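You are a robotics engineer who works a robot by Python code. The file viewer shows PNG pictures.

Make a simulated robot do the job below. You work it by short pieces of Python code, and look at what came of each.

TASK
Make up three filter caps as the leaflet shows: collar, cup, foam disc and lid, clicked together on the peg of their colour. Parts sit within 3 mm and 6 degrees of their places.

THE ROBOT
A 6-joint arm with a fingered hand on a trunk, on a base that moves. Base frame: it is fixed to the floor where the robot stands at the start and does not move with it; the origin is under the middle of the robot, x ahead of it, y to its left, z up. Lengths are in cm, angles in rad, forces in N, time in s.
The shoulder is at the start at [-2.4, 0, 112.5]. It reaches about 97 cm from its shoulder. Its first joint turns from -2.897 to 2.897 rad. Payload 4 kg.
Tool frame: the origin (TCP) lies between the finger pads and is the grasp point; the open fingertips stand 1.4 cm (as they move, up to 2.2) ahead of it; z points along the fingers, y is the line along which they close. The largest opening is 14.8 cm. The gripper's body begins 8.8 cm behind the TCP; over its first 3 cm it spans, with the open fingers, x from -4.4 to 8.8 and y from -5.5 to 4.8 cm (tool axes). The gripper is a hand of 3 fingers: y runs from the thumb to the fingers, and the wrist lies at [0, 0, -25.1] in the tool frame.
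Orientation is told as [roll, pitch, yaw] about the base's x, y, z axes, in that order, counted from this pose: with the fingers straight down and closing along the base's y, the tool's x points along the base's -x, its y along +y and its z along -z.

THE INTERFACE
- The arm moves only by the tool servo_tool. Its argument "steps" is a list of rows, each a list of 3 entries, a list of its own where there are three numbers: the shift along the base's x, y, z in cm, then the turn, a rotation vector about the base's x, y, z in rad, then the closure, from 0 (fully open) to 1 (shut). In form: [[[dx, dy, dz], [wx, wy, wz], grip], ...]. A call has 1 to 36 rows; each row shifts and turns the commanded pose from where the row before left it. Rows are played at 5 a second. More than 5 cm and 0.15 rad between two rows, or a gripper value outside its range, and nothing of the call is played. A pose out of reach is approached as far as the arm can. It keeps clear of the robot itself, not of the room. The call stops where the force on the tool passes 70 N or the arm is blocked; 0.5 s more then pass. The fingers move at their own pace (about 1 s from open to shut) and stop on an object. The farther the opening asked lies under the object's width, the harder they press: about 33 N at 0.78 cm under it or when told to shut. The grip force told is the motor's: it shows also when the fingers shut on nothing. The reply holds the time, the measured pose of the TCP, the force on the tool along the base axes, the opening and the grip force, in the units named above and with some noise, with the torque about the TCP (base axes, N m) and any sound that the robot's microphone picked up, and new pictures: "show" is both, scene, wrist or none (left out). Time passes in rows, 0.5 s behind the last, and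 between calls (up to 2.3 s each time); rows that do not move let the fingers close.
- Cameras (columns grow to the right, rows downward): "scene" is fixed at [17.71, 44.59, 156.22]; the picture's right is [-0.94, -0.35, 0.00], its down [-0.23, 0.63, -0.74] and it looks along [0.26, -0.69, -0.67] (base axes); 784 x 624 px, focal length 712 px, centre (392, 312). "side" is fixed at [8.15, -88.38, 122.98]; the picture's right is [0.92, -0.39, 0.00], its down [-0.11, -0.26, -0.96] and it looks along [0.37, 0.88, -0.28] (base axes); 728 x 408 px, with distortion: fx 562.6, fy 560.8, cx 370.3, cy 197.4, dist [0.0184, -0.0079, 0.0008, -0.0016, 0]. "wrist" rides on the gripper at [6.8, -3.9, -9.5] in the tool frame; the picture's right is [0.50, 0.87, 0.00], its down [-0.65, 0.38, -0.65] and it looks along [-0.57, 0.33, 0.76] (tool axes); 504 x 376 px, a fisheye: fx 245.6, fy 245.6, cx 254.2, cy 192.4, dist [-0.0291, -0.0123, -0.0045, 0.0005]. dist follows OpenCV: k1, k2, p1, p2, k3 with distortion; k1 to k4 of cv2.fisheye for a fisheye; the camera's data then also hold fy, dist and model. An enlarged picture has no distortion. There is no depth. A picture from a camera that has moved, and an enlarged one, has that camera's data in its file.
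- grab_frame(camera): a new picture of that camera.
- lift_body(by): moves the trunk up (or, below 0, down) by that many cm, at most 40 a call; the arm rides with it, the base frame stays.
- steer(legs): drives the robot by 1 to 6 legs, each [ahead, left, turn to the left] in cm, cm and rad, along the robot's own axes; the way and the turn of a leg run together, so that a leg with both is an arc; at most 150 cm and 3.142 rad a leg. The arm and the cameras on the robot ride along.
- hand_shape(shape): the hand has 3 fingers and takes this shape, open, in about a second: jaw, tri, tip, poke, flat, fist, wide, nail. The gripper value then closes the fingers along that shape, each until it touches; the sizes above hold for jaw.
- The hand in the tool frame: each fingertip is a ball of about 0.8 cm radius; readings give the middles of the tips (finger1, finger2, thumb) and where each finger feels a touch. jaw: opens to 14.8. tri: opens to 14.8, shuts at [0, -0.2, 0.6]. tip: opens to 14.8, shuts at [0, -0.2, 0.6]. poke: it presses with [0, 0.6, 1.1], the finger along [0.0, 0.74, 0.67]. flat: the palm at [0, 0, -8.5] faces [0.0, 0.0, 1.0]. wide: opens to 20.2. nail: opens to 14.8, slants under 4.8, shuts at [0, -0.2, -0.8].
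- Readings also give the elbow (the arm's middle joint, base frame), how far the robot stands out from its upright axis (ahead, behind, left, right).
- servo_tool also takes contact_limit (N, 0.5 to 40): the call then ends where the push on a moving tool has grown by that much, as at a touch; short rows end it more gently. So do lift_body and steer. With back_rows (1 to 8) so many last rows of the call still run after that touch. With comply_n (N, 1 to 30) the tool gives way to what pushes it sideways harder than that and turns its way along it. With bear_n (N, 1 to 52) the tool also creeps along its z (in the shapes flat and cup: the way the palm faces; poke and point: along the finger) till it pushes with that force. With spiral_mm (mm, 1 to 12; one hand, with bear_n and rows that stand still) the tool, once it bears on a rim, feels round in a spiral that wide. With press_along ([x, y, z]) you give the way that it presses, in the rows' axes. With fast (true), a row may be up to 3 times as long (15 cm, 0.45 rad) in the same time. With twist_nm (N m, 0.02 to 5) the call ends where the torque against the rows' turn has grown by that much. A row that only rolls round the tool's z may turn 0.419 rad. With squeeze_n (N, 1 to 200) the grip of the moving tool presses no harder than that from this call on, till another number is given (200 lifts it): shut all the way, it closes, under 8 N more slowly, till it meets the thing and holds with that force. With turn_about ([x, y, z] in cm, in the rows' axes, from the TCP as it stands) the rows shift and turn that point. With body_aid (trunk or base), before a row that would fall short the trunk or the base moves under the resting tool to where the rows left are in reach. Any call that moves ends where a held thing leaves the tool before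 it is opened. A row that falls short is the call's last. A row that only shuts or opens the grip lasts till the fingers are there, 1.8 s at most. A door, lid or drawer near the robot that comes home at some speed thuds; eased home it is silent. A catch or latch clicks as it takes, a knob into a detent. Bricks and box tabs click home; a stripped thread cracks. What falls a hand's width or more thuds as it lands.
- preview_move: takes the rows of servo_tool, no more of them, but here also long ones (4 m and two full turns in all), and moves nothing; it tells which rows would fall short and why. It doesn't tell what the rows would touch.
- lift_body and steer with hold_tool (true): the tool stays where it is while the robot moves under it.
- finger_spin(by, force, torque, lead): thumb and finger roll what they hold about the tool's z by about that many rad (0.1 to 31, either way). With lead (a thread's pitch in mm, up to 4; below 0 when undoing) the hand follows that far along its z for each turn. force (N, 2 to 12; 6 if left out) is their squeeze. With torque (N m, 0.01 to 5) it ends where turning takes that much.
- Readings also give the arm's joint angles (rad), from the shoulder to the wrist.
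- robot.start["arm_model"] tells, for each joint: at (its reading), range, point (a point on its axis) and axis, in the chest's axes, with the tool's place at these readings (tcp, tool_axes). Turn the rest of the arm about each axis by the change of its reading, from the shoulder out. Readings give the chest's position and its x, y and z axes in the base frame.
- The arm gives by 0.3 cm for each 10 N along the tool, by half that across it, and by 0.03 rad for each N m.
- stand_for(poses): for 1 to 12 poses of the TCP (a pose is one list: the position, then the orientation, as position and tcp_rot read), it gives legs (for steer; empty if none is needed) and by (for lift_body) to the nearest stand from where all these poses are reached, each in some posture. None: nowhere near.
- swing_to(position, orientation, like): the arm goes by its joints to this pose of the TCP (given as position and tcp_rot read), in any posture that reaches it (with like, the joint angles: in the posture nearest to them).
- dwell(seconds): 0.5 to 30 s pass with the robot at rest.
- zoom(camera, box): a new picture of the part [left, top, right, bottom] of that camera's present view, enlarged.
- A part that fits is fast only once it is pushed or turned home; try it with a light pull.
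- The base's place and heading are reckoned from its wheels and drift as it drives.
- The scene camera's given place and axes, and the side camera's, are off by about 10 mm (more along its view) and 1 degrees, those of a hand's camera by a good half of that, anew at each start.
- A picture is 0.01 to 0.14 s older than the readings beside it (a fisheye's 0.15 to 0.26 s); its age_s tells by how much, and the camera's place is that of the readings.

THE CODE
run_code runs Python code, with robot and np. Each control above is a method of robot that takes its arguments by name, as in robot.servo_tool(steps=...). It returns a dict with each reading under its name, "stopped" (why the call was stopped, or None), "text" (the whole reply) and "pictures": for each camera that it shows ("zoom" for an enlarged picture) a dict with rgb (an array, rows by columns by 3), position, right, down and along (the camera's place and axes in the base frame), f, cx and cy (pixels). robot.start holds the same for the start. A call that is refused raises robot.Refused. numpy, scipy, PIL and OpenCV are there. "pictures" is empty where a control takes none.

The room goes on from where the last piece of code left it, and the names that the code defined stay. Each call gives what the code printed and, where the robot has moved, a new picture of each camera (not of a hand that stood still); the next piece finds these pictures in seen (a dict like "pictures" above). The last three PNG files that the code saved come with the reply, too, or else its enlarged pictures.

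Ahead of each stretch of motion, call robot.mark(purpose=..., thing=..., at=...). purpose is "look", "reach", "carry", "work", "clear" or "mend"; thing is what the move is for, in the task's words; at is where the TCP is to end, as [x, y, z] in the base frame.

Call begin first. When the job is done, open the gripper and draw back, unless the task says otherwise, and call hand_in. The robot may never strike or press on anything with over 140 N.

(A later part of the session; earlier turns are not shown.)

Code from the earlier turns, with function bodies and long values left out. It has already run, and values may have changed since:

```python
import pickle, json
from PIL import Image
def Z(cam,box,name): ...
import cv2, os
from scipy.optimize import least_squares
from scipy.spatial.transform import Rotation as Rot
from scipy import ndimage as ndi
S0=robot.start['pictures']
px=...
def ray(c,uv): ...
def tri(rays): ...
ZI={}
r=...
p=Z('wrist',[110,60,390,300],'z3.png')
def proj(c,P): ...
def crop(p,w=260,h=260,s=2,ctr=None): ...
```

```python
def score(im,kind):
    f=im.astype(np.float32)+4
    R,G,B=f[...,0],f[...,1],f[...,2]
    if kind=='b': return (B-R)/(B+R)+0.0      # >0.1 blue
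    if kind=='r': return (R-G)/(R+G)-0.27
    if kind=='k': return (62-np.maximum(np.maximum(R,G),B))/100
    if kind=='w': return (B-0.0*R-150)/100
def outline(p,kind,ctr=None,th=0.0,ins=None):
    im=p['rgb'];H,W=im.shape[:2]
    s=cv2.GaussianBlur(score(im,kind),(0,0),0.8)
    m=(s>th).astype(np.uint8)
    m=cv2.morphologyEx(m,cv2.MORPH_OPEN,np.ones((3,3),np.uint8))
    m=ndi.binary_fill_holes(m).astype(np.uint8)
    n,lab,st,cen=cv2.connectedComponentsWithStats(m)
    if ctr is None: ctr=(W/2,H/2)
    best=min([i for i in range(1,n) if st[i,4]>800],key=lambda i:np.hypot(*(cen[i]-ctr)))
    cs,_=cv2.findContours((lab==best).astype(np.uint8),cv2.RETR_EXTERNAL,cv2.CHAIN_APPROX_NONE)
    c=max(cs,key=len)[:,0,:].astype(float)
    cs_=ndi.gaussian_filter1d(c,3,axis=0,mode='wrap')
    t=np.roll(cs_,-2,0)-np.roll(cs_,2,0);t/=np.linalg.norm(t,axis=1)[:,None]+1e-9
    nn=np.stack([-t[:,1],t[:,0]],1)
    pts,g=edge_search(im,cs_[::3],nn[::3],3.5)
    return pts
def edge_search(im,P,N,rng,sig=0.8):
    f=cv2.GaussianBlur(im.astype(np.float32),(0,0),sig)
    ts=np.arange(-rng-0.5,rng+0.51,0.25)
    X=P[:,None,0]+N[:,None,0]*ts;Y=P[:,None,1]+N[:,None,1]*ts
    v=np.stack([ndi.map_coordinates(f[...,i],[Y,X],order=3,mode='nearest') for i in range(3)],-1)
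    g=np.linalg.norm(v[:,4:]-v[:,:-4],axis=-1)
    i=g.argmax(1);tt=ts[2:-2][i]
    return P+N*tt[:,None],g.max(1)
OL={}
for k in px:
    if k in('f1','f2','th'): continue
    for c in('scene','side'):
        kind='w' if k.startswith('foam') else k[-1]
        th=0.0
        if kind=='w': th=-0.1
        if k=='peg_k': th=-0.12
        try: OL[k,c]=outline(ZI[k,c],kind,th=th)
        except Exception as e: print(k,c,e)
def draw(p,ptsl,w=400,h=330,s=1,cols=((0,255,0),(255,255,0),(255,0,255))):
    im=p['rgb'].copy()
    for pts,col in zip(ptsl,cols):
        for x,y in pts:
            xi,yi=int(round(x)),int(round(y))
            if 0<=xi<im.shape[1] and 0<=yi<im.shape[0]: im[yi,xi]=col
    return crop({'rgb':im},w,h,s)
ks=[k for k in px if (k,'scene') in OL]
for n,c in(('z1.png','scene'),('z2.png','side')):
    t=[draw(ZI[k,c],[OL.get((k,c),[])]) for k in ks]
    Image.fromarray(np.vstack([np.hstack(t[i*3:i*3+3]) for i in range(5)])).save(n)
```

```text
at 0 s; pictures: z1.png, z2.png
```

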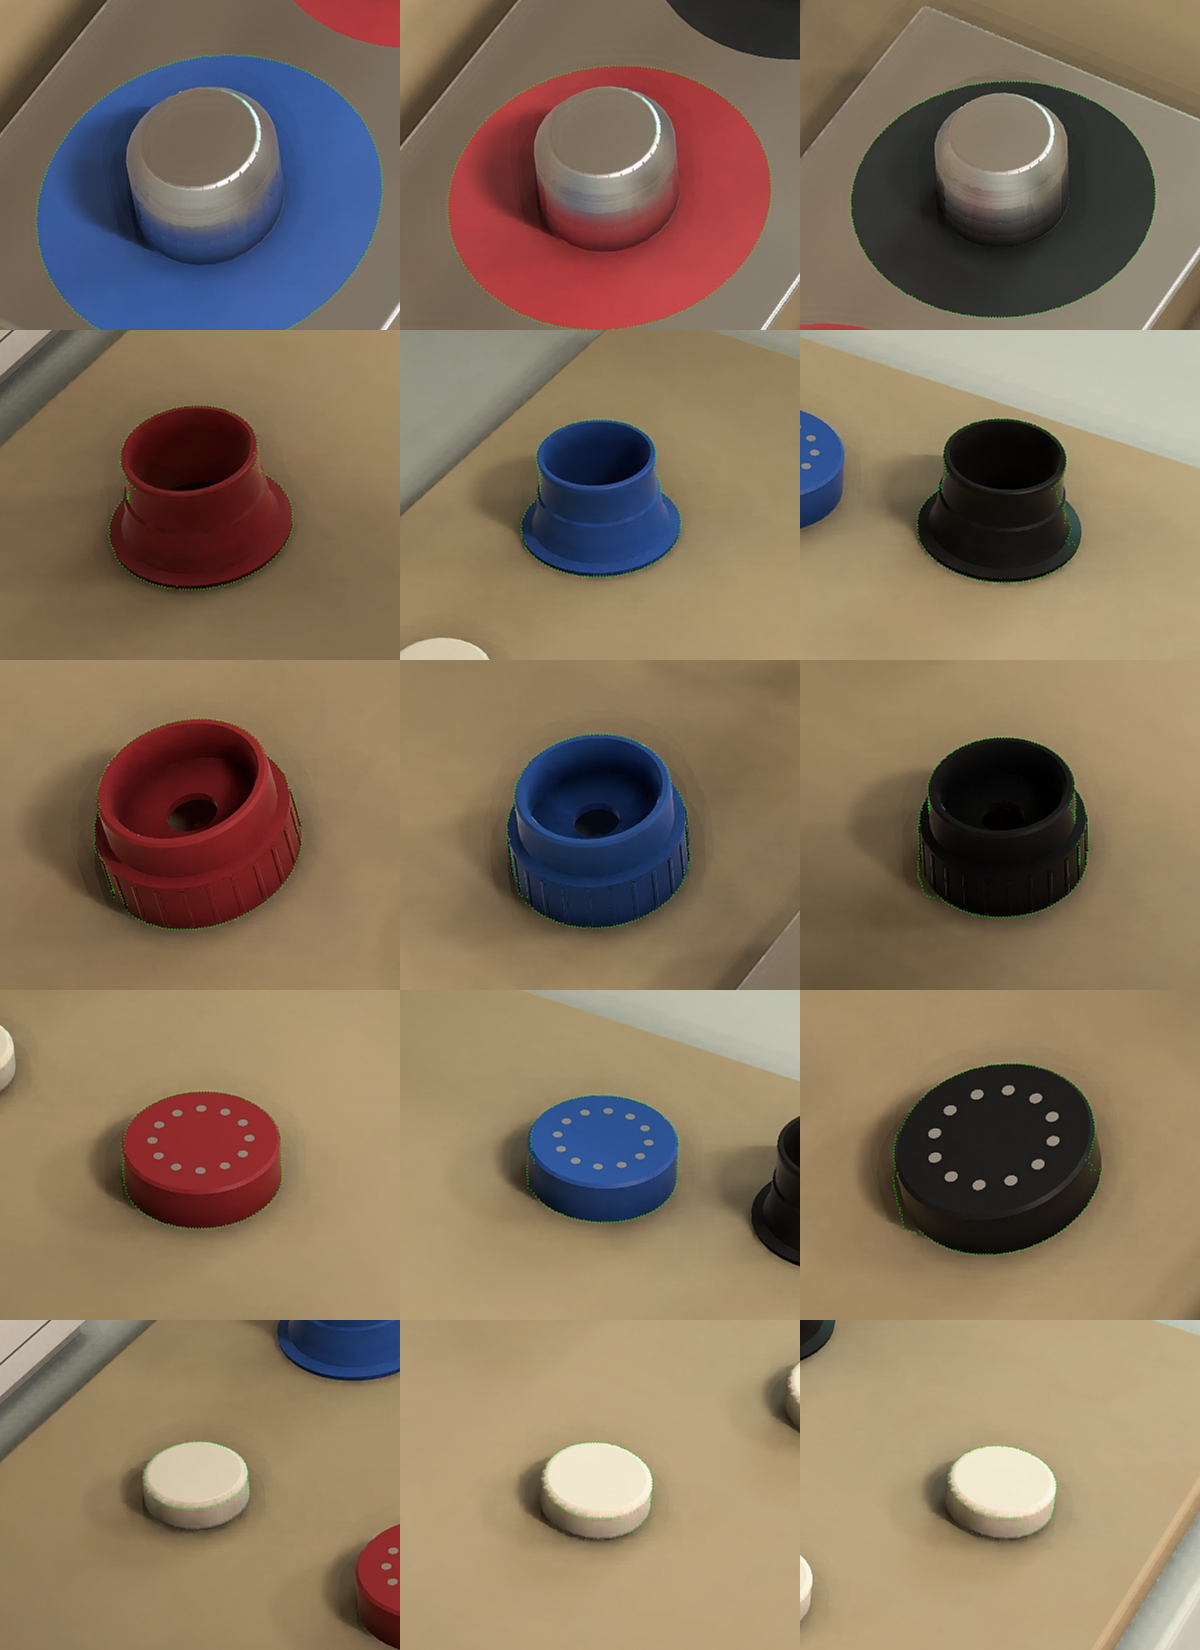

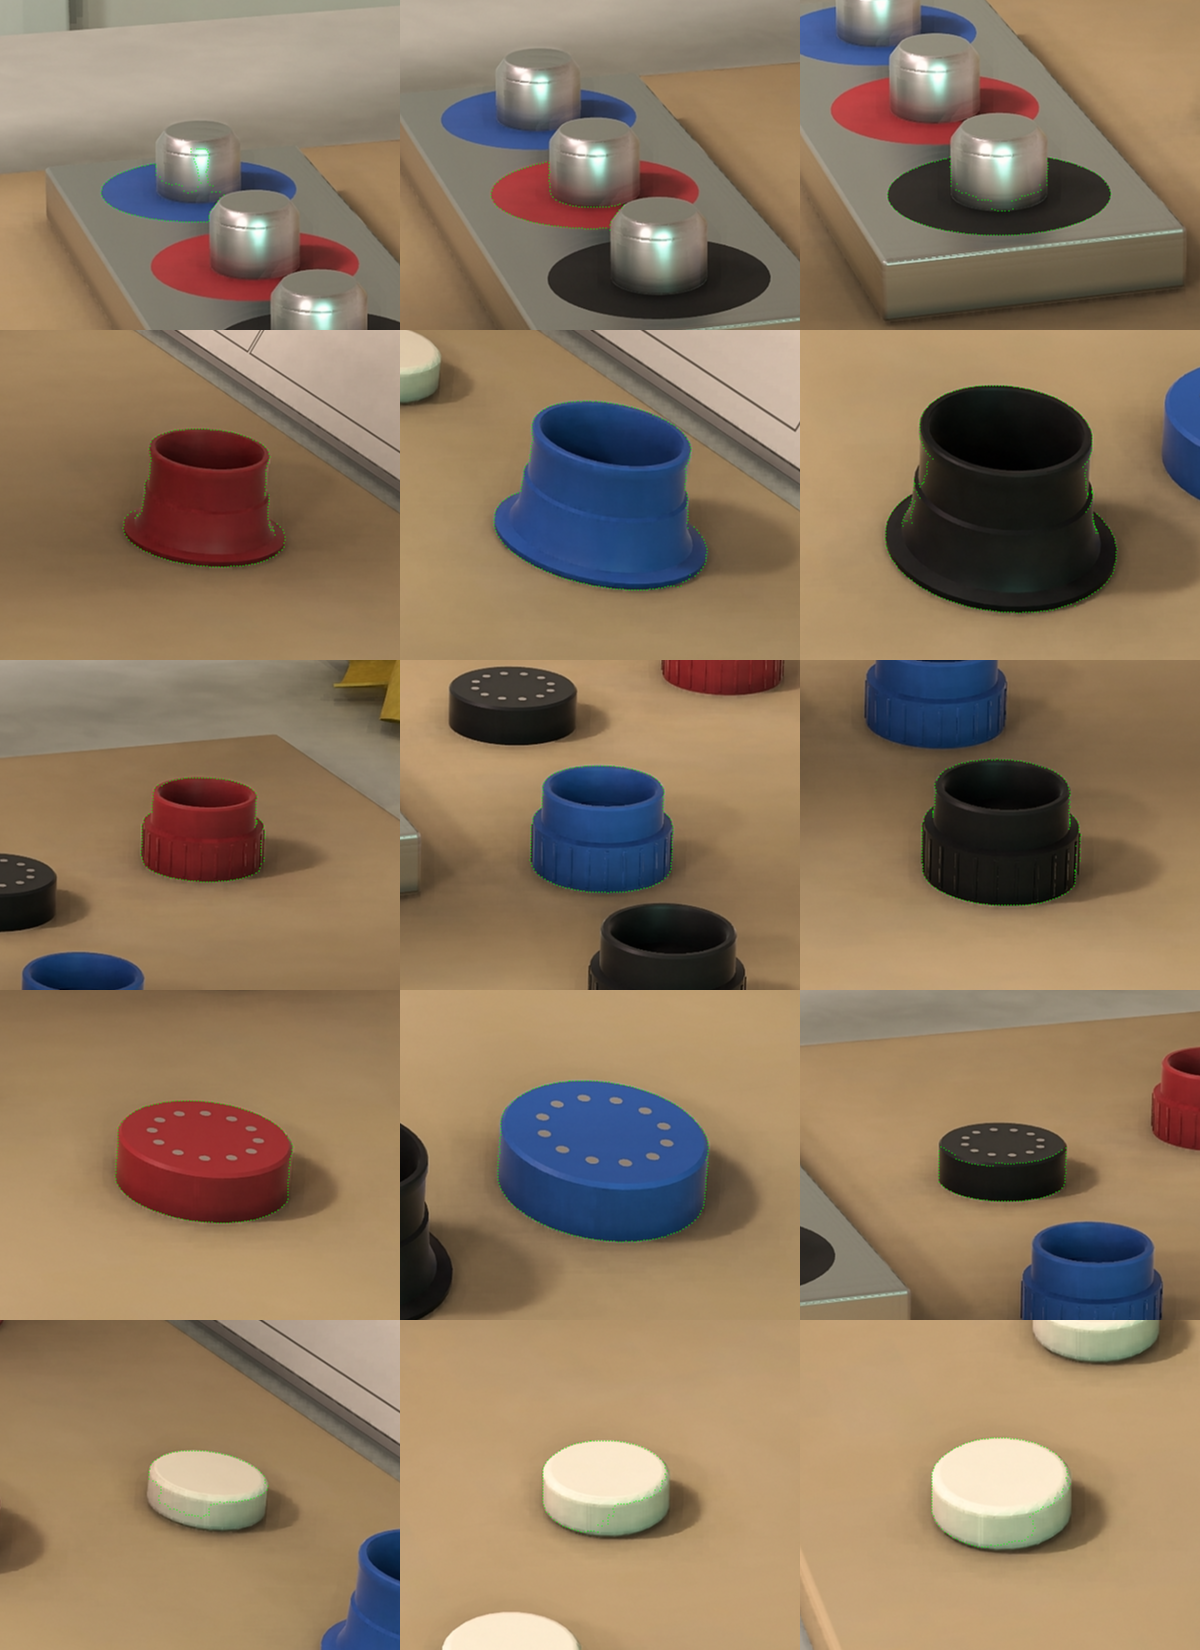

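```python
def camR(c):
    R=np.stack([c['right'],c['down'],c['along']],1)
    U,_,Vt=np.linalg.svd(R);return U@Vt
CAM0={c:(np.array(S0[c]['position'],float),camR(S0[c])) for c in('scene','side')}
def campose(c,d): return CAM0[c][0]+d[:3],Rot.from_rotvec(d[3:6]).as_matrix()@CAM0[c][1]
def rays(p,R,uv):
    x=(uv[:,0]+0.5-p['cx'])/p['f'];y=(uv[:,1]+0.5-p['cy'])/p['f']
    return np.stack([x,y,np.ones_like(x)],1)@R.T
def prj(p,o,R,P):
    d=(np.atleast_2d(P)-o)@R
    return np.stack([p['cx']-0.5+p['f']*d[:,0]/d[:,2],p['cy']-0.5+p['f']*d[:,1]/d[:,2]],1)
def sil_res(p,o,R,uv,c,prof,Robj=None):
    # signed px distance from silhouette of a body of revolution; c = base centre
    o=o-c
    if Robj is not None: o=Robj.T@o; R=Robj.T@R
    D=rays(p,R,uv)
    t=(prof[None,:,1]-o[2])/D[:,2:3]
    X=o[0]+t*D[:,0:1];Y=o[1]+t*D[:,1:2]
    rho=np.hypot(X,Y)+1e-9;nx,ny=X/rho,Y/rho
    g2=0
    for j in(0,1):
        e=R[:,j]/p['f']
        gx=t*(e[0]-D[:,0:1]*e[2]/D[:,2:3]);gy=t*(e[1]-D[:,1:2]*e[2]/D[:,2:3])
        g2=g2+(gx*nx+gy*ny)**2
    return ((rho-prof[None,:,0])/np.sqrt(g2)).min(1)
def dens(pr,st=0.06):
    pr=np.array(pr,float);out=[]
    for a,b in zip(pr[:-1],pr[1:]):
        n=NS
        out+= [a+(b-a)*i/n for i in range(n)]
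    return np.array(out+[pr[-1]])
NS=6
SH0={'col':[2.2,0.12,1.9,1.72,1.4,1.63,2.6],'cup':[1.95,1.4,1.67,2.4],'lid':[2.0,1.2,0.08],'foam':[1.4,0.9,0.1],'peg':[3.1]}
def profile(kind,s):
    if kind=='col': return dens([(s[0],0),(s[0],s[1]),(s[2],s[1]+0.05),((s[2]+2*s[3])/3,0.55),(s[3],s[4]),(s[5],s[4]+0.02),(s[5],s[6]-0.04),(s[5]-0.04,s[6])])
    if kind=='cup': return dens([(s[0],0),(s[0],s[1]),(s[2],s[1]+0.01),(s[2],s[3]-0.04),(s[2]-0.04,s[3])])
    if kind=='lid': return dens([(s[0],0),(s[0],s[1]-s[2]),(s[0]-s[2],s[1])])
    if kind=='foam': return dens([(s[0]-s[2],0),(s[0],s[2]),(s[0],s[1]-s[2]),(s[0]-s[2],s[1])])
    if kind=='peg': return np.array([[s[0],0.]])
kind=lambda k:'foam' if k.startswith('foam') else k[:3]
ROUGH={k:tri([ray(S0['scene'],a),ray(S0['side'],b)])[0] for k,(a,b) in px.items()}
def toolR(rot): return Rot.from_euler('xyz',rot).as_matrix()@np.diag([-1.,1,-1])
st=robot.start
TIPW=[np.array(st['position'])+toolR(st['tcp_rot'])@np.array(t) for t in st['fingertips']]
print(TIPW)
# tip centres read off the 2x crops
def fromcrop(p,x,y): H,W=p['rgb'].shape[:2];return np.array([W//2+(x-259.5)/2,H//2+(y-259.5)/2])
TIPOBS=[]
for k,i,a,b in(('f1',1,(262,285),(268,290)),('f2',0,(255,285),(255,293)),('th',2,(266,297),(268,270))):
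    TIPOBS.append((ZI[k,'scene'],'scene',fromcrop(ZI[k,'scene'],*a),TIPW[i]))
    TIPOBS.append((ZI[k,'side'],'side',fromcrop(ZI[k,'side'],*b),TIPW[i]))
def unpack(x):
    d={'scene':x[0:6],'side':x[6:12],'zb':x[12],'zp':x[13]};i=14
    d['sh']={}
    for k,v in SH0.items(): d['sh'][k]=x[i:i+len(v)];i+=len(v)
    d['pos']={}
    for k in ks: d['pos'][k]=np.array([x[i],x[i+1],d['zp'] if k.startswith('peg') else d['zb']]);i+=2
    d['rest']=x[i:]
    return d
x0=np.concatenate([np.zeros(12),[84.9,86.5]]+list(SH0.values())+[ROUGH[k][:2] for k in ks])
OLu={}
for (k,c),v in OL.items():
    if k.startswith('foam'):
        v=v[v[:,1]<np.percentile(v[:,1],45)]
    OLu[k,c]=v[::2]
def rob(r,s): return np.sign(r)*s*np.sqrt(np.log1p((r/s)**2))
def resid(x,s=1.0,extra=None):
    d=unpack(x);out=[]
    cp={c:campose(c,d[c]) for c in CAM0}
    prof={k:profile(k,v) for k,v in d['sh'].items()}
    for (k,c),uv in OLu.items():
        out.append(rob(sil_res(ZI[k,c],*cp[c],uv,d['pos'][k],prof[kind(k)]),s)*0.5)
    for c in CAM0: out+= [d[c][:3]/0.8,d[c][3:]/0.015]
    for k,v in SH0.items(): out.append((d['sh'][k]-v)/0.2)
    for p,c,uv,P in TIPOBS: out.append((prj(p,*cp[c],P)[0]-uv)/6)
    if extra: out+=extra(d,cp)
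    return np.concatenate(out)
x=x0.copy()
for s in(100,10,2,0.8):
    sol=least_squares(resid,x,args=(s,),x_scale='jac',max_nfev=25);x=sol.x;print(s,sol.cost)
D=unpack(x);XB=x.copy()
for k in('scene','side','zb','zp','sh'):print(k,D[k])
for k in ks: print(k,D['pos'][k].round(2),[np.median(np.abs(sil_res(ZI[k,c],*campose(c,D[c]),OLu[k,c],D['pos'][k],profile(kind(k),D['sh'][kind(k)])))).round(2) for c in CAM0])
for p,c,uv,P in TIPOBS: print(c,(prj(p,*campose(c,D[c]),P)[0]-uv).round(1))
```

```text
[array([ 14.7 , -29.06, 115.24]), array([ 28.95, -29.  , 115.3 ]), array([ 21.8 , -41.35, 115.27])]
100 10962.742988863398
10 2852.63306260653
2 445.93128401350134
0.8 135.81926832412944
scene [ 0.37907377 -0.27265592 -0.60394182 -0.02032106  0.01492256 -0.00649092]
side [ 4.35441926e-01  1.62082634e+00 -8.04144764e-01  7.52175508e-03
  8.10783071e-04 -4.69325437e-03]
zb 86.31539590907848
zp 88.11152707426751
sh {'col': array([2.10932113, 0.15641696, 1.94666446, 1.56337142, 1.53440816,
       1.5533898 , 2.49218198]), 'cup': array([1.90890581, 1.26641984, 1.65065113, 2.32207745]), 'lid': array([1.96223856, 1.2056156 , 0.10426121]), 'foam': array([1.29476637, 0.89519937, 0.07276937]), 'peg': array([3.07709295])}
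peg_b [44.14  7.75 88.11] [np.float64(0.13), np.float64(1.37)]
peg_r [43.21  0.65 88.11] [np.float64(0.12), np.float64(0.18)]
peg_k [42.27 -6.45 88.11] [np.float64(0.11), np.float64(0.12)]
col_r [ 61.99 -17.77  86.32] [np.float64(0.2), np.float64(0.23)]
col_b [ 60.06 -38.11  86.32] [np.float64(0.16), np.float64(0.2)]
col_k [ 39.58 -39.71  86.32] [np.float64(0.31), np.float64(0.39)]
cup_r [62.64  1.54 86.32] [np.float64(0.35), np.float64(0.23)]
cup_b [ 51.4  -10.87  86.32] [np.float64(0.19), np.float64(0.21)]
cup_k [ 48.17 -20.04  86.32] [np.float64(0.3), np.float64(0.24)]
lid_r [ 53.57 -28.71  86.32] [np.float64(0.11), np.float64(0.15)]
lid_b [ 45.8  -39.33  86.32] [np.float64(0.19), np.float64(0.13)]
lid_k [54.42  0.28 86.32] [np.float64(0.16), np.float64(0.45)]
foam1 [ 60.89 -30.21  86.32] [np.float64(0.12), np.float64(0.08)]
foam2 [ 36.3  -29.36  86.32] [np.float64(0.24), np.float64(0.17)]
foam3 [ 31.7  -34.83  86.32] [np.float64(0.19), np.float64(0.24)]
scene [4.4 0.5]
side [-3.5 -0.8]
scene [-5.3 -1.2]
side [7.  0.3]
scene [-1.3 -0. ]
side [-5.2  1. ]
at 0 s; pictures: none, as the robot has not moved
```

```python
def onplane(p,cam,uv,z,D_=None):
    D_=D_ or D
    o,R=campose(cam,D_[cam]);d=rays(p,R,np.array([uv],float))[0]
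    return o+d*(z-o[2])/d[2]
for n,uv in(('pl1',(334,387)),('pl2',(381,407)),('pl3',(283,553)),('pl4',(216,519))): print(n,onplane(S0['scene'],'scene',uv,D['zp']).round(1))
for n,uv in(('leaf1',(70,428)),('leaf2',(266,253)),('board',(31,482)),('board',(319,217)),('board',(523,286))): print(n,onplane(S0['scene'],'scene',uv,D['zb']).round(1))
# collar profile, free form
zs=np.array([0,0.12,0.17,0.4,0.7,1.0,1.3,1.4,1.5,1.8,2.1,2.3,2.45,2.5])
r0=np.array([2.11,2.11,1.93,1.8,1.7,1.64,1.62,1.6,1.55,1.55,1.55,1.55,1.55,1.5])
def f(r):
    pr=dens(np.stack([r,zs],1))
    return np.concatenate([rob(sil_res(ZI[k,c],*campose(c,D[c]),OL[k,c],D['pos'][k],pr),0.7) for k in('col_r','col_b') for c in CAM0]+[(r-r0)/0.1])
print(np.stack([zs,least_squares(f,r0).x],1).round(3))
YAW=0.45
p0=np.array(st['position'])
rows=[];cur=p0.copy();first=True
for k in ['col_b','peg_b','col_r','peg_r','col_k','peg_k','cup_b','cup_r','cup_k','foam1','foam2','foam3','lid_b','lid_r','lid_k']:
    t=D['pos'][k]+[0,0,1.5]
    r=robot.preview_move(steps=[[list(t-p0),[0,0,YAW],0.6]])
    print(k,r['text'])
print(r.keys())
```

```text
pl1 [ 44.5 -11.3  88.1]
pl2 [ 37.8 -10.3  88.1]
pl3 [40.3 11.7 88.1]
pl4 [48.8 10.6 88.1]
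leaf1 [72.7  5.  86.3]
leaf2 [ 66.9 -35.5  86.3]
board [71.7 12.9 86.3]
board [ 63.2 -47.9  86.3]
board [ 26.5 -42.4  86.3]
[[0.    2.108]
 [0.12  2.128]
 [0.17  1.93 ]
 [0.4   1.726]
 [0.7   1.648]
 [1.    1.637]
 [1.3   1.622]
 [1.4   1.554]
 [1.5   1.548]
 [1.8   1.523]
 [2.1   1.514]
 [2.3   1.561]
 [2.45  1.558]
 [2.5   1.5  ]]
col_b would fall short: row 1 (row 1: the arm is stretched; short by 1.0 cm and 0.0 rad; no clear posture reaches the last pose from here; it does with the base 10.0 cm ahead and 0.0 to the left; it does with the tool turned by [-0.087, -0.244, 0.0] rad about the base axes; with body_aid the robot looks for a place from which the rows are in reach)
fingertips at the last pose, as now bent (base frame): [[51.9, -37.5, 87.2], [64.7, -31.3, 87.2], [63.6, -45.5, 87.2]]
peg_b every row is in reach
fingertips at the last pose, as now bent (base frame): [[36.0, 8.4, 89.0], [48.7, 14.5, 89.0], [47.7, 0.4, 89.0]]
col_r every row is in reach
fingertips at the last pose, as now bent (base frame): [[53.8, -17.2, 87.2], [66.6, -11.0, 87.2], [65.5, -25.1, 87.2]]
peg_r every row is in reach
fingertips at the last pose, as now bent (base frame): [[35.0, 1.3, 89.0], [47.8, 7.4, 89.0], [46.8, -6.7, 89.0]]
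col_k every row is in reach
fingertips at the last pose, as now bent (base frame): [[31.4, -39.1, 87.2], [44.2, -32.9, 87.2], [43.1, -47.1, 87.2]]
peg_k every row is in reach
fingertips at the last pose, as now bent (base frame): [[34.1, -5.8, 89.0], [46.9, 0.3, 89.0], [45.8, -13.8, 89.0]]
cup_b every row is in reach
fingertips at the last pose, as now bent (base frame): [[43.2, -10.3, 87.2], [56.0, -4.1, 87.2], [55.0, -18.2, 87.2]]
cup_r every row is in reach
fingertips at the last pose, as now bent (base frame): [[54.5, 2.2, 87.2], [67.2, 8.3, 87.2], [66.2, -5.8, 87.2]]
cup_k every row is in reach
fingertips at the last pose, as now bent (base frame): [[40.0, -19.4, 87.2], [52.8, -13.3, 87.2], [51.7, -27.4, 87.2]]
foam1 every row is in reach
fingertips at the last pose, as now bent (base frame): [[52.7, -29.6, 87.2], [65.5, -23.4, 87.2], [64.4, -37.6, 87.2]]
foam2 every row is in reach
fingertips at the last pose, as now bent (base frame): [[28.1, -28.7, 87.2], [40.9, -22.6, 87.2], [39.9, -36.7, 87.2]]
foam3 every row is in reach
fingertips at the last pose, as now bent (base frame): [[23.5, -34.2, 87.2], [36.3, -28.0, 87.2], [35.3, -42.2, 87.2]]
lid_b every row is in reach
fingertips at the last pose, as now bent (base frame): [[37.6, -38.7, 87.2], [50.4, -32.5, 87.2], [49.4, -46.7, 87.2]]
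lid_r every row is in reach
fingertips at the last pose, as now bent (base frame): [[45.4, -28.1, 87.2], [58.2, -21.9, 87.2], [57.1, -36.1, 87.2]]
lid_k every row is in reach
fingertips at the last pose, as now bent (base frame): [[46.2, 0.9, 87.2], [59.0, 7.1, 87.2], [58.0, -7.1, 87.2]]
dict_keys(['stopped', 'text', 'every row is in reach', 'fingertips at the last pose, as now bent (base frame)', 'pictures'])
at 0 s; pictures: scene, wrist, side
```

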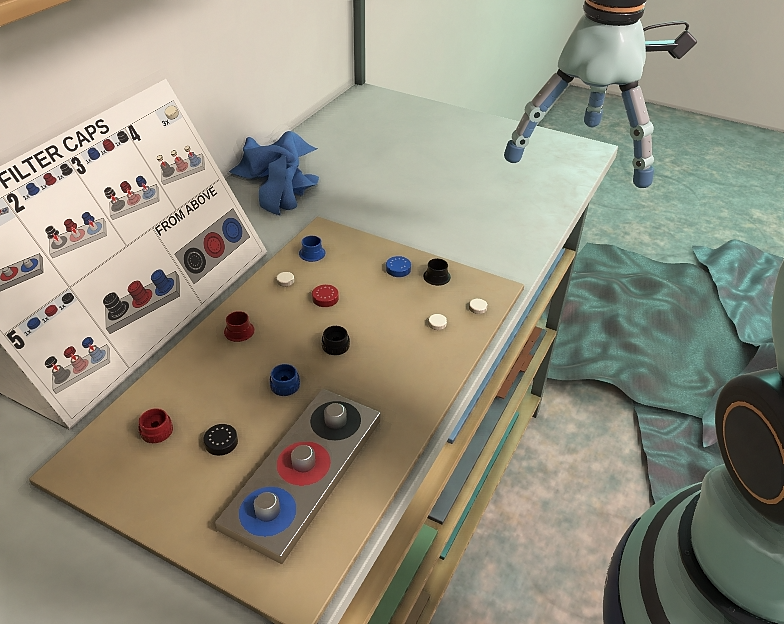

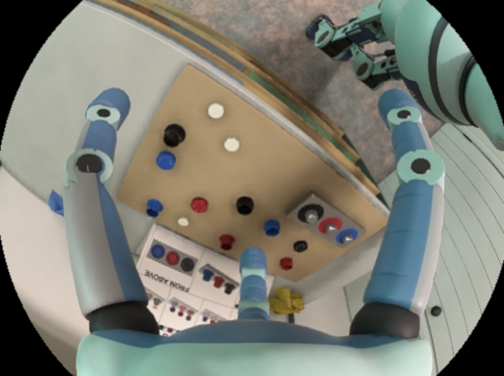

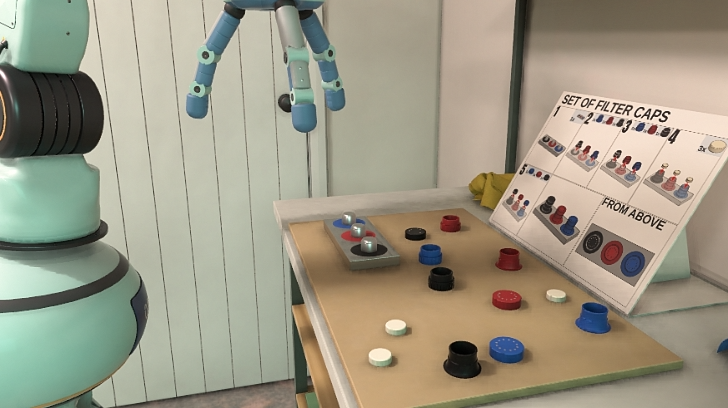

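```python
poses=[list(D['pos'][k]+[0,0,h])+[0,0,YAW] for k,h in [('col_b',1.5),('col_b',8),('peg_b',1.5),('peg_k',10),('cup_r',1.5),('col_r',1.5),('foam1',1.3),('foam3',1.3),('col_k',1.5)]]
r=robot.stand_for(poses=poses);print(r['text'])
poses[0][0]+=1.5;poses[0][1]-=1;poses[1][0]+=1.5;poses[1][1]-=1
r=robot.stand_for(poses=poses);print(r['text'])
for h in(2.3,6,10):
  for yaw in(0,0.45):
    t=D['pos']['col_b']+[0,0,h]
    print(h,yaw,robot.preview_move(steps=[[list(t-p0),[0,0,yaw],0.6]])['text'].split('\n')[0])
Z('scene',[400,250,784,624],'z1.png')
Z('side',[0,150,400,408],'z2.png')
```

```text
legs: [[0.0, -15.0, 0.0]]
by: 0.0
legs: [[0.0, -15.0, 0.0]]
by: 0.0
2.3 0 would fall short: row 1 (row 1: the arm is stretched; short by 1.0 cm and 0.0 rad; no clear posture reaches the last pose from here; it does with the base 10.0 cm ahead and 0.0 to the left; it does with the tool turned by [-0.192, -0.192, 0.0] rad about the base axes; with body_aid the robot looks for a place from which the rows are in reach)
2.3 0.45 would fall short: row 1 (row 1: the arm is stretched; short by 1.0 cm and 0.0 rad; no clear posture reaches the last pose from here; it does with the base 10.0 cm ahead and 0.0 to the left; it does with the tool turned by [-0.087, -0.244, 0.0] rad about the base axes; with body_aid the robot looks for a place from which the rows are in reach)
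6 0 would fall short: row 1 (row 1: the arm is stretched; short by 1.2 cm and 0.0 rad; no clear posture reaches the last pose from here; it does with the base 10.0 cm ahead and 0.0 to the left; it does with the tool turned by [-0.192, -0.192, 0.0] rad about the base axes; with body_aid the robot looks for a place from which the rows are in reach)
6 0.45 would fall short: row 1 (row 1: the arm is stretched; short by 1.2 cm and 0.017 rad; no clear posture reaches the last pose from here; it does with the base 10.0 cm ahead and 0.0 to the left; it does with the tool turned by [-0.087, -0.244, 0.0] rad about the base axes; with body_aid the robot looks for a place from which the rows are in reach)
10 0 would fall short: row 1 (row 1: the arm is stretched; short by 1.5 cm and 0.0 rad; no clear posture reaches the last pose from here; it does with the base 10.0 cm ahead and 0.0 to the left; it does with the tool turned by [-0.192, -0.192, 0.0] rad about the base axes; with body_aid the robot looks for a place from which the rows are in reach)
10 0.45 would fall short: row 1 (row 1: the arm is stretched; short by 1.4 cm and 0.017 rad; no clear posture reaches the last pose from here; it does with the base 10.0 cm ahead and 0.0 to the left; it does with the tool turned by [-0.087, -0.244, 0.0] rad about the base axes; with body_aid the robot looks for a place from which the rows are in reach)
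at 0 s; pictures: scene, wrist, side, z1.png, z2.png
```

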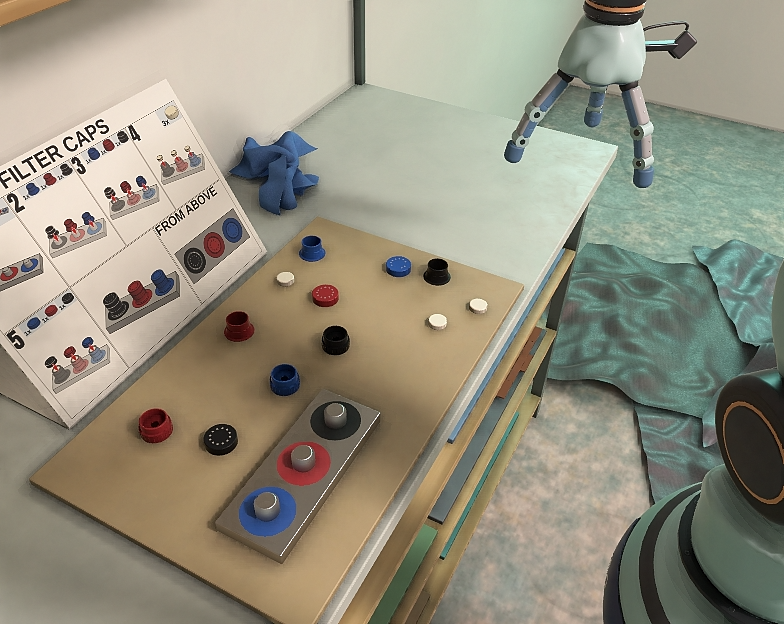

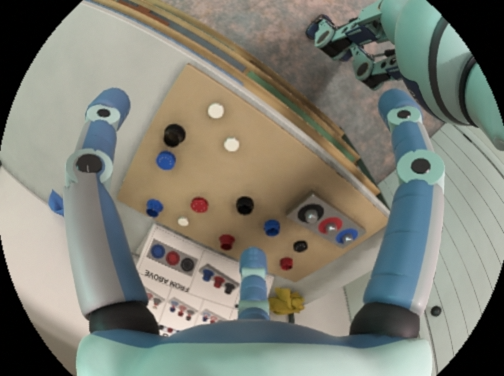

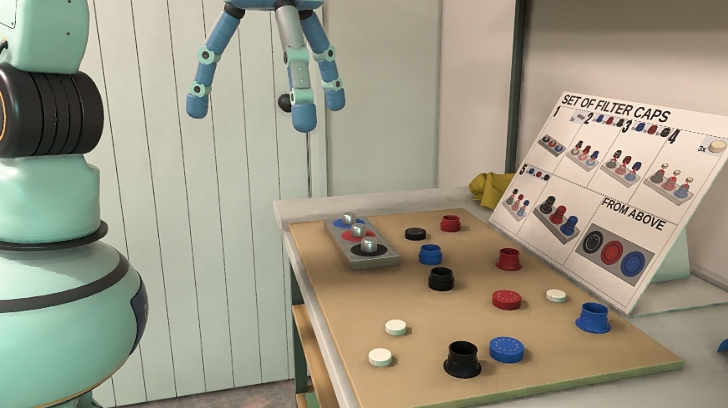

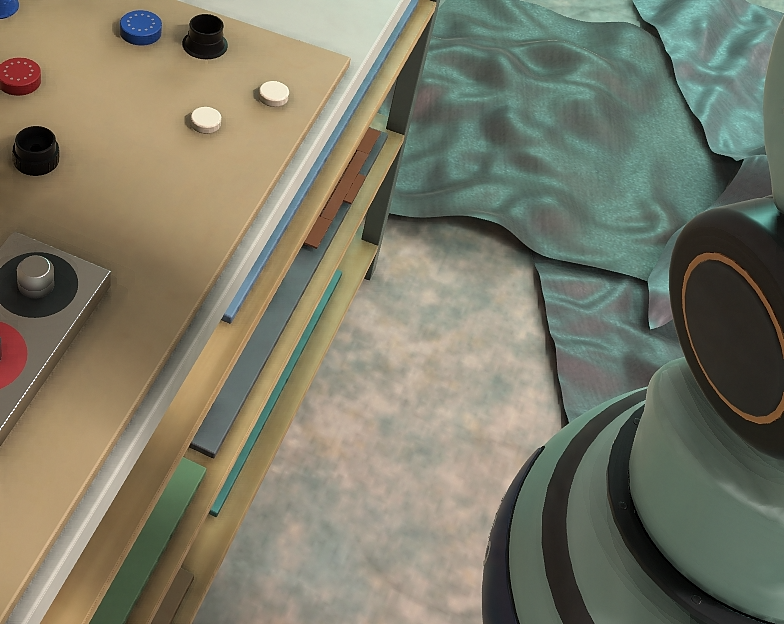

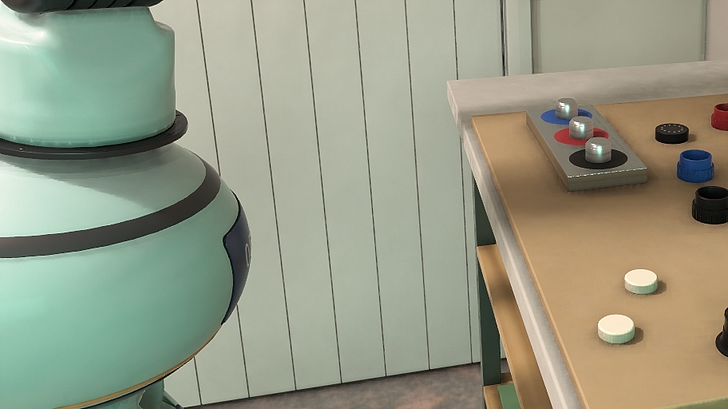

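```python
robot.mark(purpose='reach',thing='blue collar',at=list(D['pos']['col_b']+[0,0,2.3]))
r=robot.steer(legs=[[0,-15,0]])
print(r['text'])
LAST=r
```

```text
clock: 2.1
position: [21.72, -48.03, 115.89]
tcp_rot: [-0.002, 0.0, -0.001]
wrist_force: [0.2, 1.6, 0.2]
ft_torque: [0.0, 0.01, 0.0]
grip_width: 14.8
grip_force: 0.1
shape: jaw
fingertips: [[7.16, 4.1, 0.65], [-7.09, 4.16, 0.59], [0.06, -8.19, 0.62]]
joint angles: [1.021, 0.023, 0.0, 1.833, 0.12, 1.22, -2.63]
elbow: [4.83, -19.03, 149.34]
trunk travel left (down, up): [-27.5, 4.2]
robot x, y, heading: [0.13, -14.96, -0.001]
stands out: [30.1, 27.8, 35.7, 42.1]
chest position: [-5.38, -14.85, 112.88]
chest axes: [[0.9912, -0.0024, -0.1322], [0.0024, 1.0, -0.0008], [0.1322, 0.0005, 0.9912]]
at 2 s; pictures: scene, wrist, side
```

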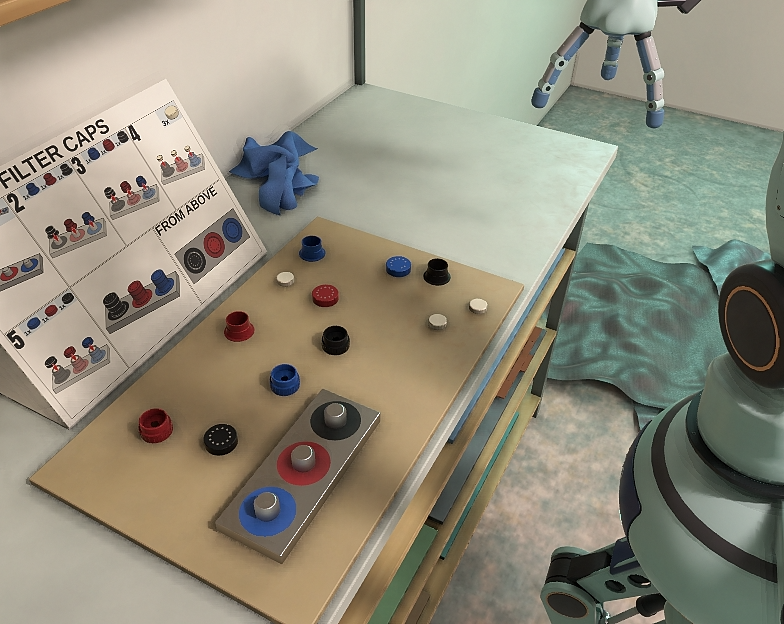

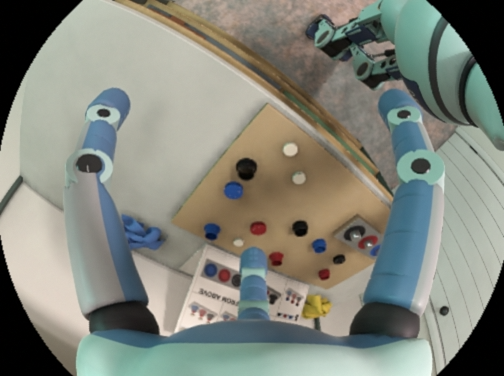

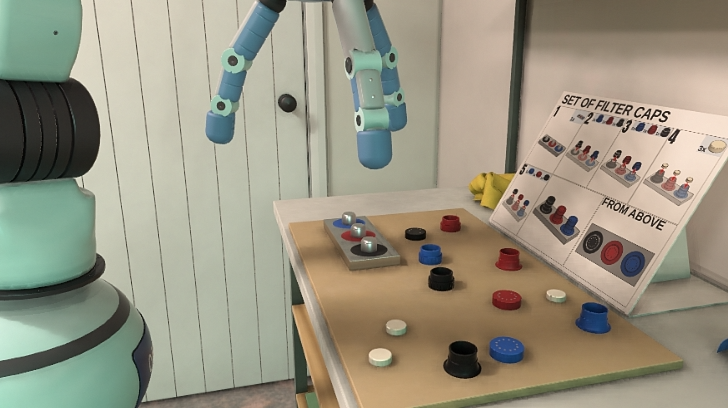

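```python
def zoom_at(cam,P,mag=6.0):
    o,R=campose(cam,D[cam]);c=S0[cam]
    d=(np.array(P)-o)@R
    u=c['cx']+c['f']*d[0]/d[2];v=c['cy']+c.get('fy',c['f'])*d[1]/d[2]
    W,H=(784,624) if cam=='scene' else (728,408)
    w,h=W/mag/2,H/mag/2
    u=min(max(u,w),W-w);v=min(max(v,h),H-h)
    return robot.zoom(camera=cam,box=[u-w,v-h,u+w,v+h])['pictures']['zoom']
HS=[]
def handshot(r):
    Rt=toolR(r['tcp_rot']);p=np.array(r['position'])
    e={'pos':p,'R':Rt,'tips':np.array(r['fingertips']),'img':{},'w':r['grip_width']}
    for i,t in enumerate(r['fingertips']):
        P=p+Rt@(np.array(t)+[0,0,-1.2])
        for c in CAM0: e['img'][i,c]=zoom_at(c,P)
    HS.append(e);return e
def gval(w): return float(np.clip(1-w/14.8,0,1))
def bez(pts,n=400):
    pts=np.array(pts,float);t=np.linspace(0,1,n)[:,None,None]
    P=np.repeat(pts[None],n,0)
    while P.shape[1]>1: P=P[:,:-1]*(1-t)+P[:,1:]*t
    return P[:,0]
def timed(path,vmax=4.2,a=1.1,v0=0.0,v1=0.0):
    # sample a dense path into rows with a smooth speed profile (cm per row)
    s=np.r_[0,np.cumsum(np.linalg.norm(np.diff(path,axis=0),axis=1))];L=s[-1]
    ss=np.linspace(0,L,2000)
    v=np.minimum(vmax,np.minimum(np.sqrt(v0**2+2*a*ss+1e-4),np.sqrt(v1**2+2*a*0.6*(L-ss)+1e-4)))
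    t=np.r_[0,np.cumsum(np.diff(ss)/(0.5*(v[1:]+v[:-1])))]
    n=max(2,int(np.ceil(t[-1])))
    sk=np.interp(np.linspace(0,t[-1],n+1),t,ss)
    return np.stack([np.interp(sk,s,path[:,i]) for i in range(3)],1),sk/L
GRIP=0.0
def sm(u): u=np.clip(u,0,1);return u*u*(3-2*u)
def mkrows(path,rot=None,grip=None,gwin=(0,0.7),rwin=(0,0.85),**kw):
    P,u=timed(path,**kw)
    Rc=Rot.from_euler('xyz',LAST['tcp_rot'])
    w=np.zeros(3) if rot is None else (Rot.from_euler('xyz',rot)*Rc.inv()).as_rotvec()
    ur=sm((u-rwin[0])/(rwin[1]-rwin[0]))
    g1=GRIP if grip is None else grip
    g=GRIP+(g1-GRIP)*sm((u-gwin[0])/(gwin[1]-gwin[0]))
    return [[(P[i+1]-P[i]).tolist(),(w*(ur[i+1]-ur[i])).tolist(),float(g[i+1])] for i in range(len(P)-1)]
LOG=[]
def play(rows,**kw):
    global LAST,GRIP
    r=robot.servo_tool(steps=rows,**kw);LAST=r;GRIP=rows[-1][2];LOG.append(r['text']);return r
def brief(r):
    skip=('trunk','robot x','stands','chest','elbow','shape')
    print(' | '.join(l for l in r['text'].split('\n') if not l.startswith(skip)))
def pos(): return np.array(LAST['position'])
e=handshot(LAST)
Wr=[(robot.grab_frame(camera='wrist')['pictures']['wrist'],LAST)]
tgt=D['pos']['col_b']+[0,0,6.0]
path=bez([pos(),pos()*[1,1,1]+(tgt-pos())*[0.6,0.6,0.2],tgt+[0,0,9],tgt])
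rows=mkrows(path,rot=[0,0,YAW],grip=gval(5.6))
print(len(rows),robot.preview_move(steps=rows)['text'])
r=play(rows);brief(r);print(tgt)
e=handshot(r)
Image.fromarray(zoom_at('scene',tgt+[0,0,-1],4)['rgb']).save('z1.png')
Image.fromarray(zoom_at('side',tgt+[0,0,-1],2.5)['rgb']).save('z2.png')
```

```text
17 every row is in reach
fingertips at the last pose, as now bent (base frame): [[51.9, -37.6, 91.7], [64.7, -31.4, 91.7], [63.6, -45.6, 91.6]]
clock: 5.7 | position: [60.07, -38.14, 92.34] | tcp_rot: [0.005, -0.002, 0.45] | wrist_force: [-0.2, -0.1, 0.1] | ft_torque: [0.0, -0.01, 0.0] | grip_width: 5.62 | grip_force: 0.0 | fingertips: [[3.14, 1.75, 0.62], [-3.08, 1.75, 0.57], [0.06, -3.63, 0.61]] | joint angles: [0.361, 0.901, 0.0, 0.991, 0.056, 1.129, -2.407] | joints allow a turn about the tool's z of: [5.411, -0.524]
[ 60.06377213 -38.10657057  92.31539591]
at 6 s; pictures: scene, wrist, side, z1.png, z2.png
```

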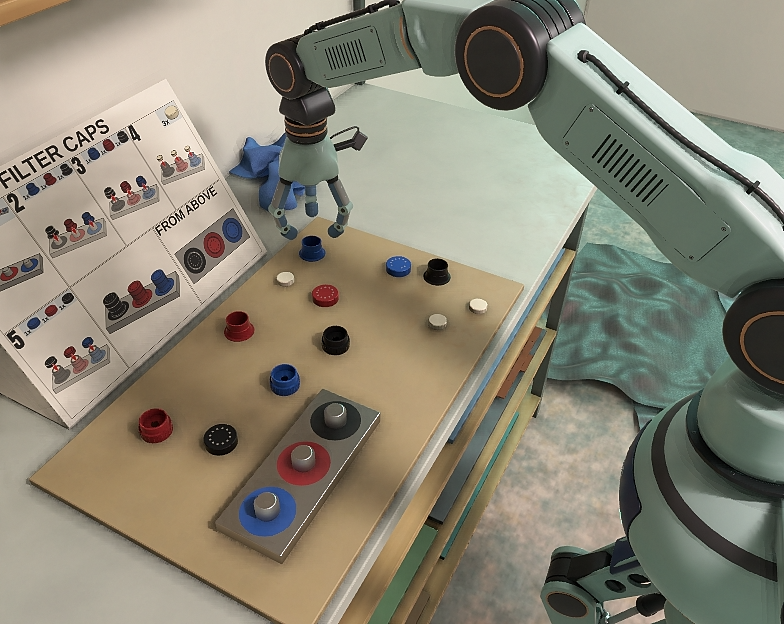

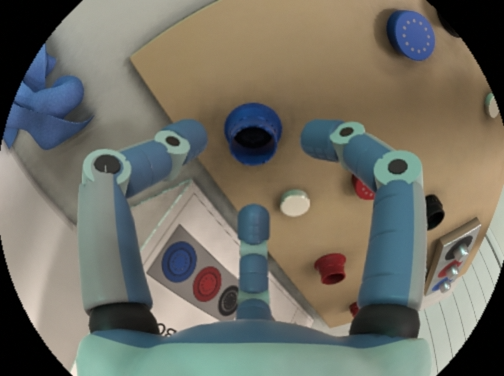

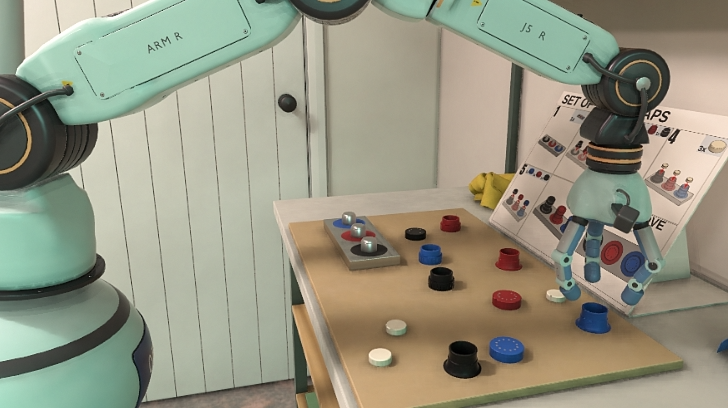

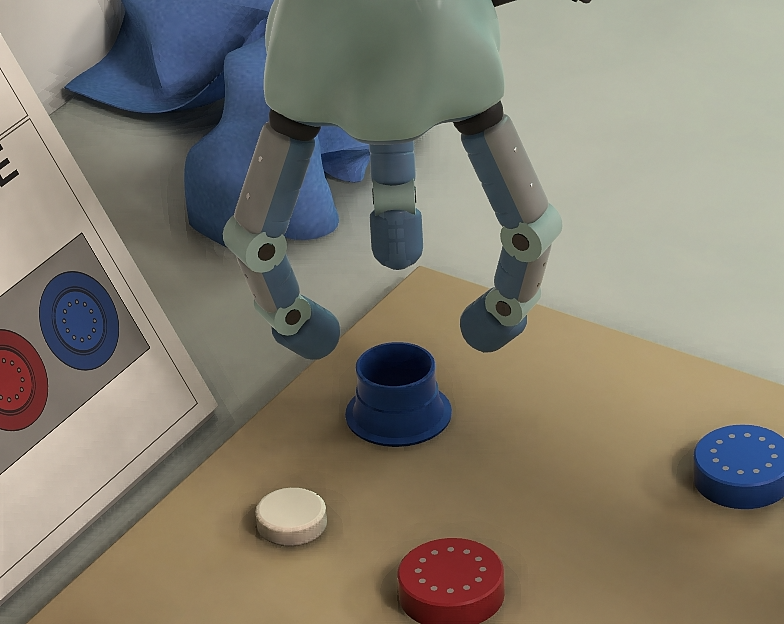

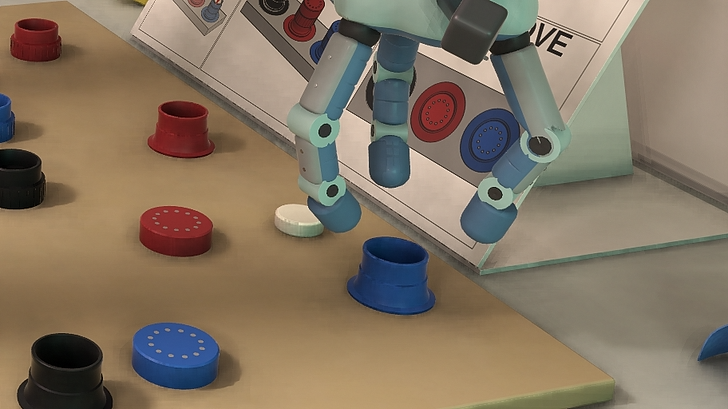

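```python
def find_discs(p):
    im=p['rgb'];g=cv2.GaussianBlur(im.astype(np.float32),(0,0),1.0)
    R,G,B=g[...,0],g[...,1],g[...,2]
    out=[]
    m=((G<80)&(B<R+14)&(R<G+28)).astype(np.uint8)
    m=cv2.morphologyEx(m,cv2.MORPH_OPEN,np.ones((5,5),np.uint8))
    m=ndi.binary_fill_holes(m).astype(np.uint8)
    n,lab,stt,cen=cv2.connectedComponentsWithStats(m)
    for i in range(1,n):
        if not 200<stt[i,4]<5000: continue
        mk=(lab==i).astype(np.uint8)
        ring=(cv2.dilate(mk,np.ones((13,13),np.uint8))-cv2.dilate(mk,np.ones((7,7),np.uint8)))>0
        ok=np.mean((G[ring]>R[ring])&(G[ring]>B[ring])&(G[ring]>75))
        c=max(cv2.findContours(mk,cv2.RETR_EXTERNAL,cv2.CHAIN_APPROX_NONE)[0],key=len)
        (x,y),(a,b),an=cv2.fitEllipse(c)
        fill=stt[i,4]/(np.pi*a*b/4)
        if ok>0.8 and 0.9<fill<1.2 and min(a,b)/max(a,b)>0.4: out.append((x,y,a,b))
    return out
for j,e in enumerate(HS):
    t=[]
    for c in CAM0:
        row=[]
        for i in range(3):
            p=e['img'][i,c];im=p['rgb'].copy()
            ds=find_discs(p)
            for x_,y_,a,b in ds: cv2.drawMarker(im,(int(round(x_)),int(round(y_))),(255,255,0),cv2.MARKER_CROSS,8)
            P=e['pos']+e['R']@e['tips'][i];o,R=campose(c,D[c]);u=prj(p,o,R,P)[0]
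            cv2.circle(im,(int(u[0]),int(u[1])),int(0.8*p['f']/((P-o)@R[:,2])),(255,0,0),1)
            print(j,c,i,np.round(ds,1).tolist())
            row.append(crop({'rgb':im},500,400,1))
        t.append(np.hstack(row))
    Image.fromarray(np.vstack(t)).save(f'z{j+1}.png')
```

```text
0 scene 0 [[348.1, 100.7, 30.7, 36.8], [356.7, 269.6, 27.6, 33.1]]
0 scene 1 [[509.0, 134.6, 28.1, 35.4], [429.1, 283.5, 24.9, 31.0]]
0 scene 2 [[96.4, 298.3, 28.3, 35.3], [623.6, 382.2, 31.0, 36.7], [16.5, 447.2, 24.9, 30.7], [632.5, 550.9, 27.7, 32.7]]
0 side 0 [[372.5, 137.2, 49.2, 54.2]]
0 side 1 [[401.4, 148.0, 27.1, 48.3]]
0 side 2 []
1 scene 0 [[462.9, 225.5, 22.1, 29.0], [82.1, 240.3, 22.2, 27.9], [437.0, 325.1, 19.5, 25.6], [121.8, 338.0, 20.3, 25.4]]
1 scene 1 [[708.3, 217.1, 22.2, 29.1], [327.4, 231.7, 22.5, 28.0], [682.3, 316.7, 19.8, 26.1], [367.2, 329.5, 20.4, 25.2]]
1 scene 2 [[587.4, 336.5, 22.2, 28.8], [206.5, 351.1, 22.3, 27.9], [561.5, 436.1, 19.7, 25.7], [246.1, 449.0, 20.1, 25.1]]
1 side 0 [[314.8, 71.8, 27.0, 34.0], [333.1, 216.2, 24.1, 30.8], [717.9, 221.6, 22.1, 32.0]]
1 side 1 [[201.9, 164.6, 27.0, 34.4], [220.0, 309.3, 24.2, 30.7], [610.2, 315.7, 28.5, 34.9]]
1 side 2 [[510.2, 84.2, 41.5, 55.2], [12.2, 191.6, 23.9, 31.1], [402.3, 197.9, 28.6, 34.9]]
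at 6 s; pictures: z1.png, z2.png
```

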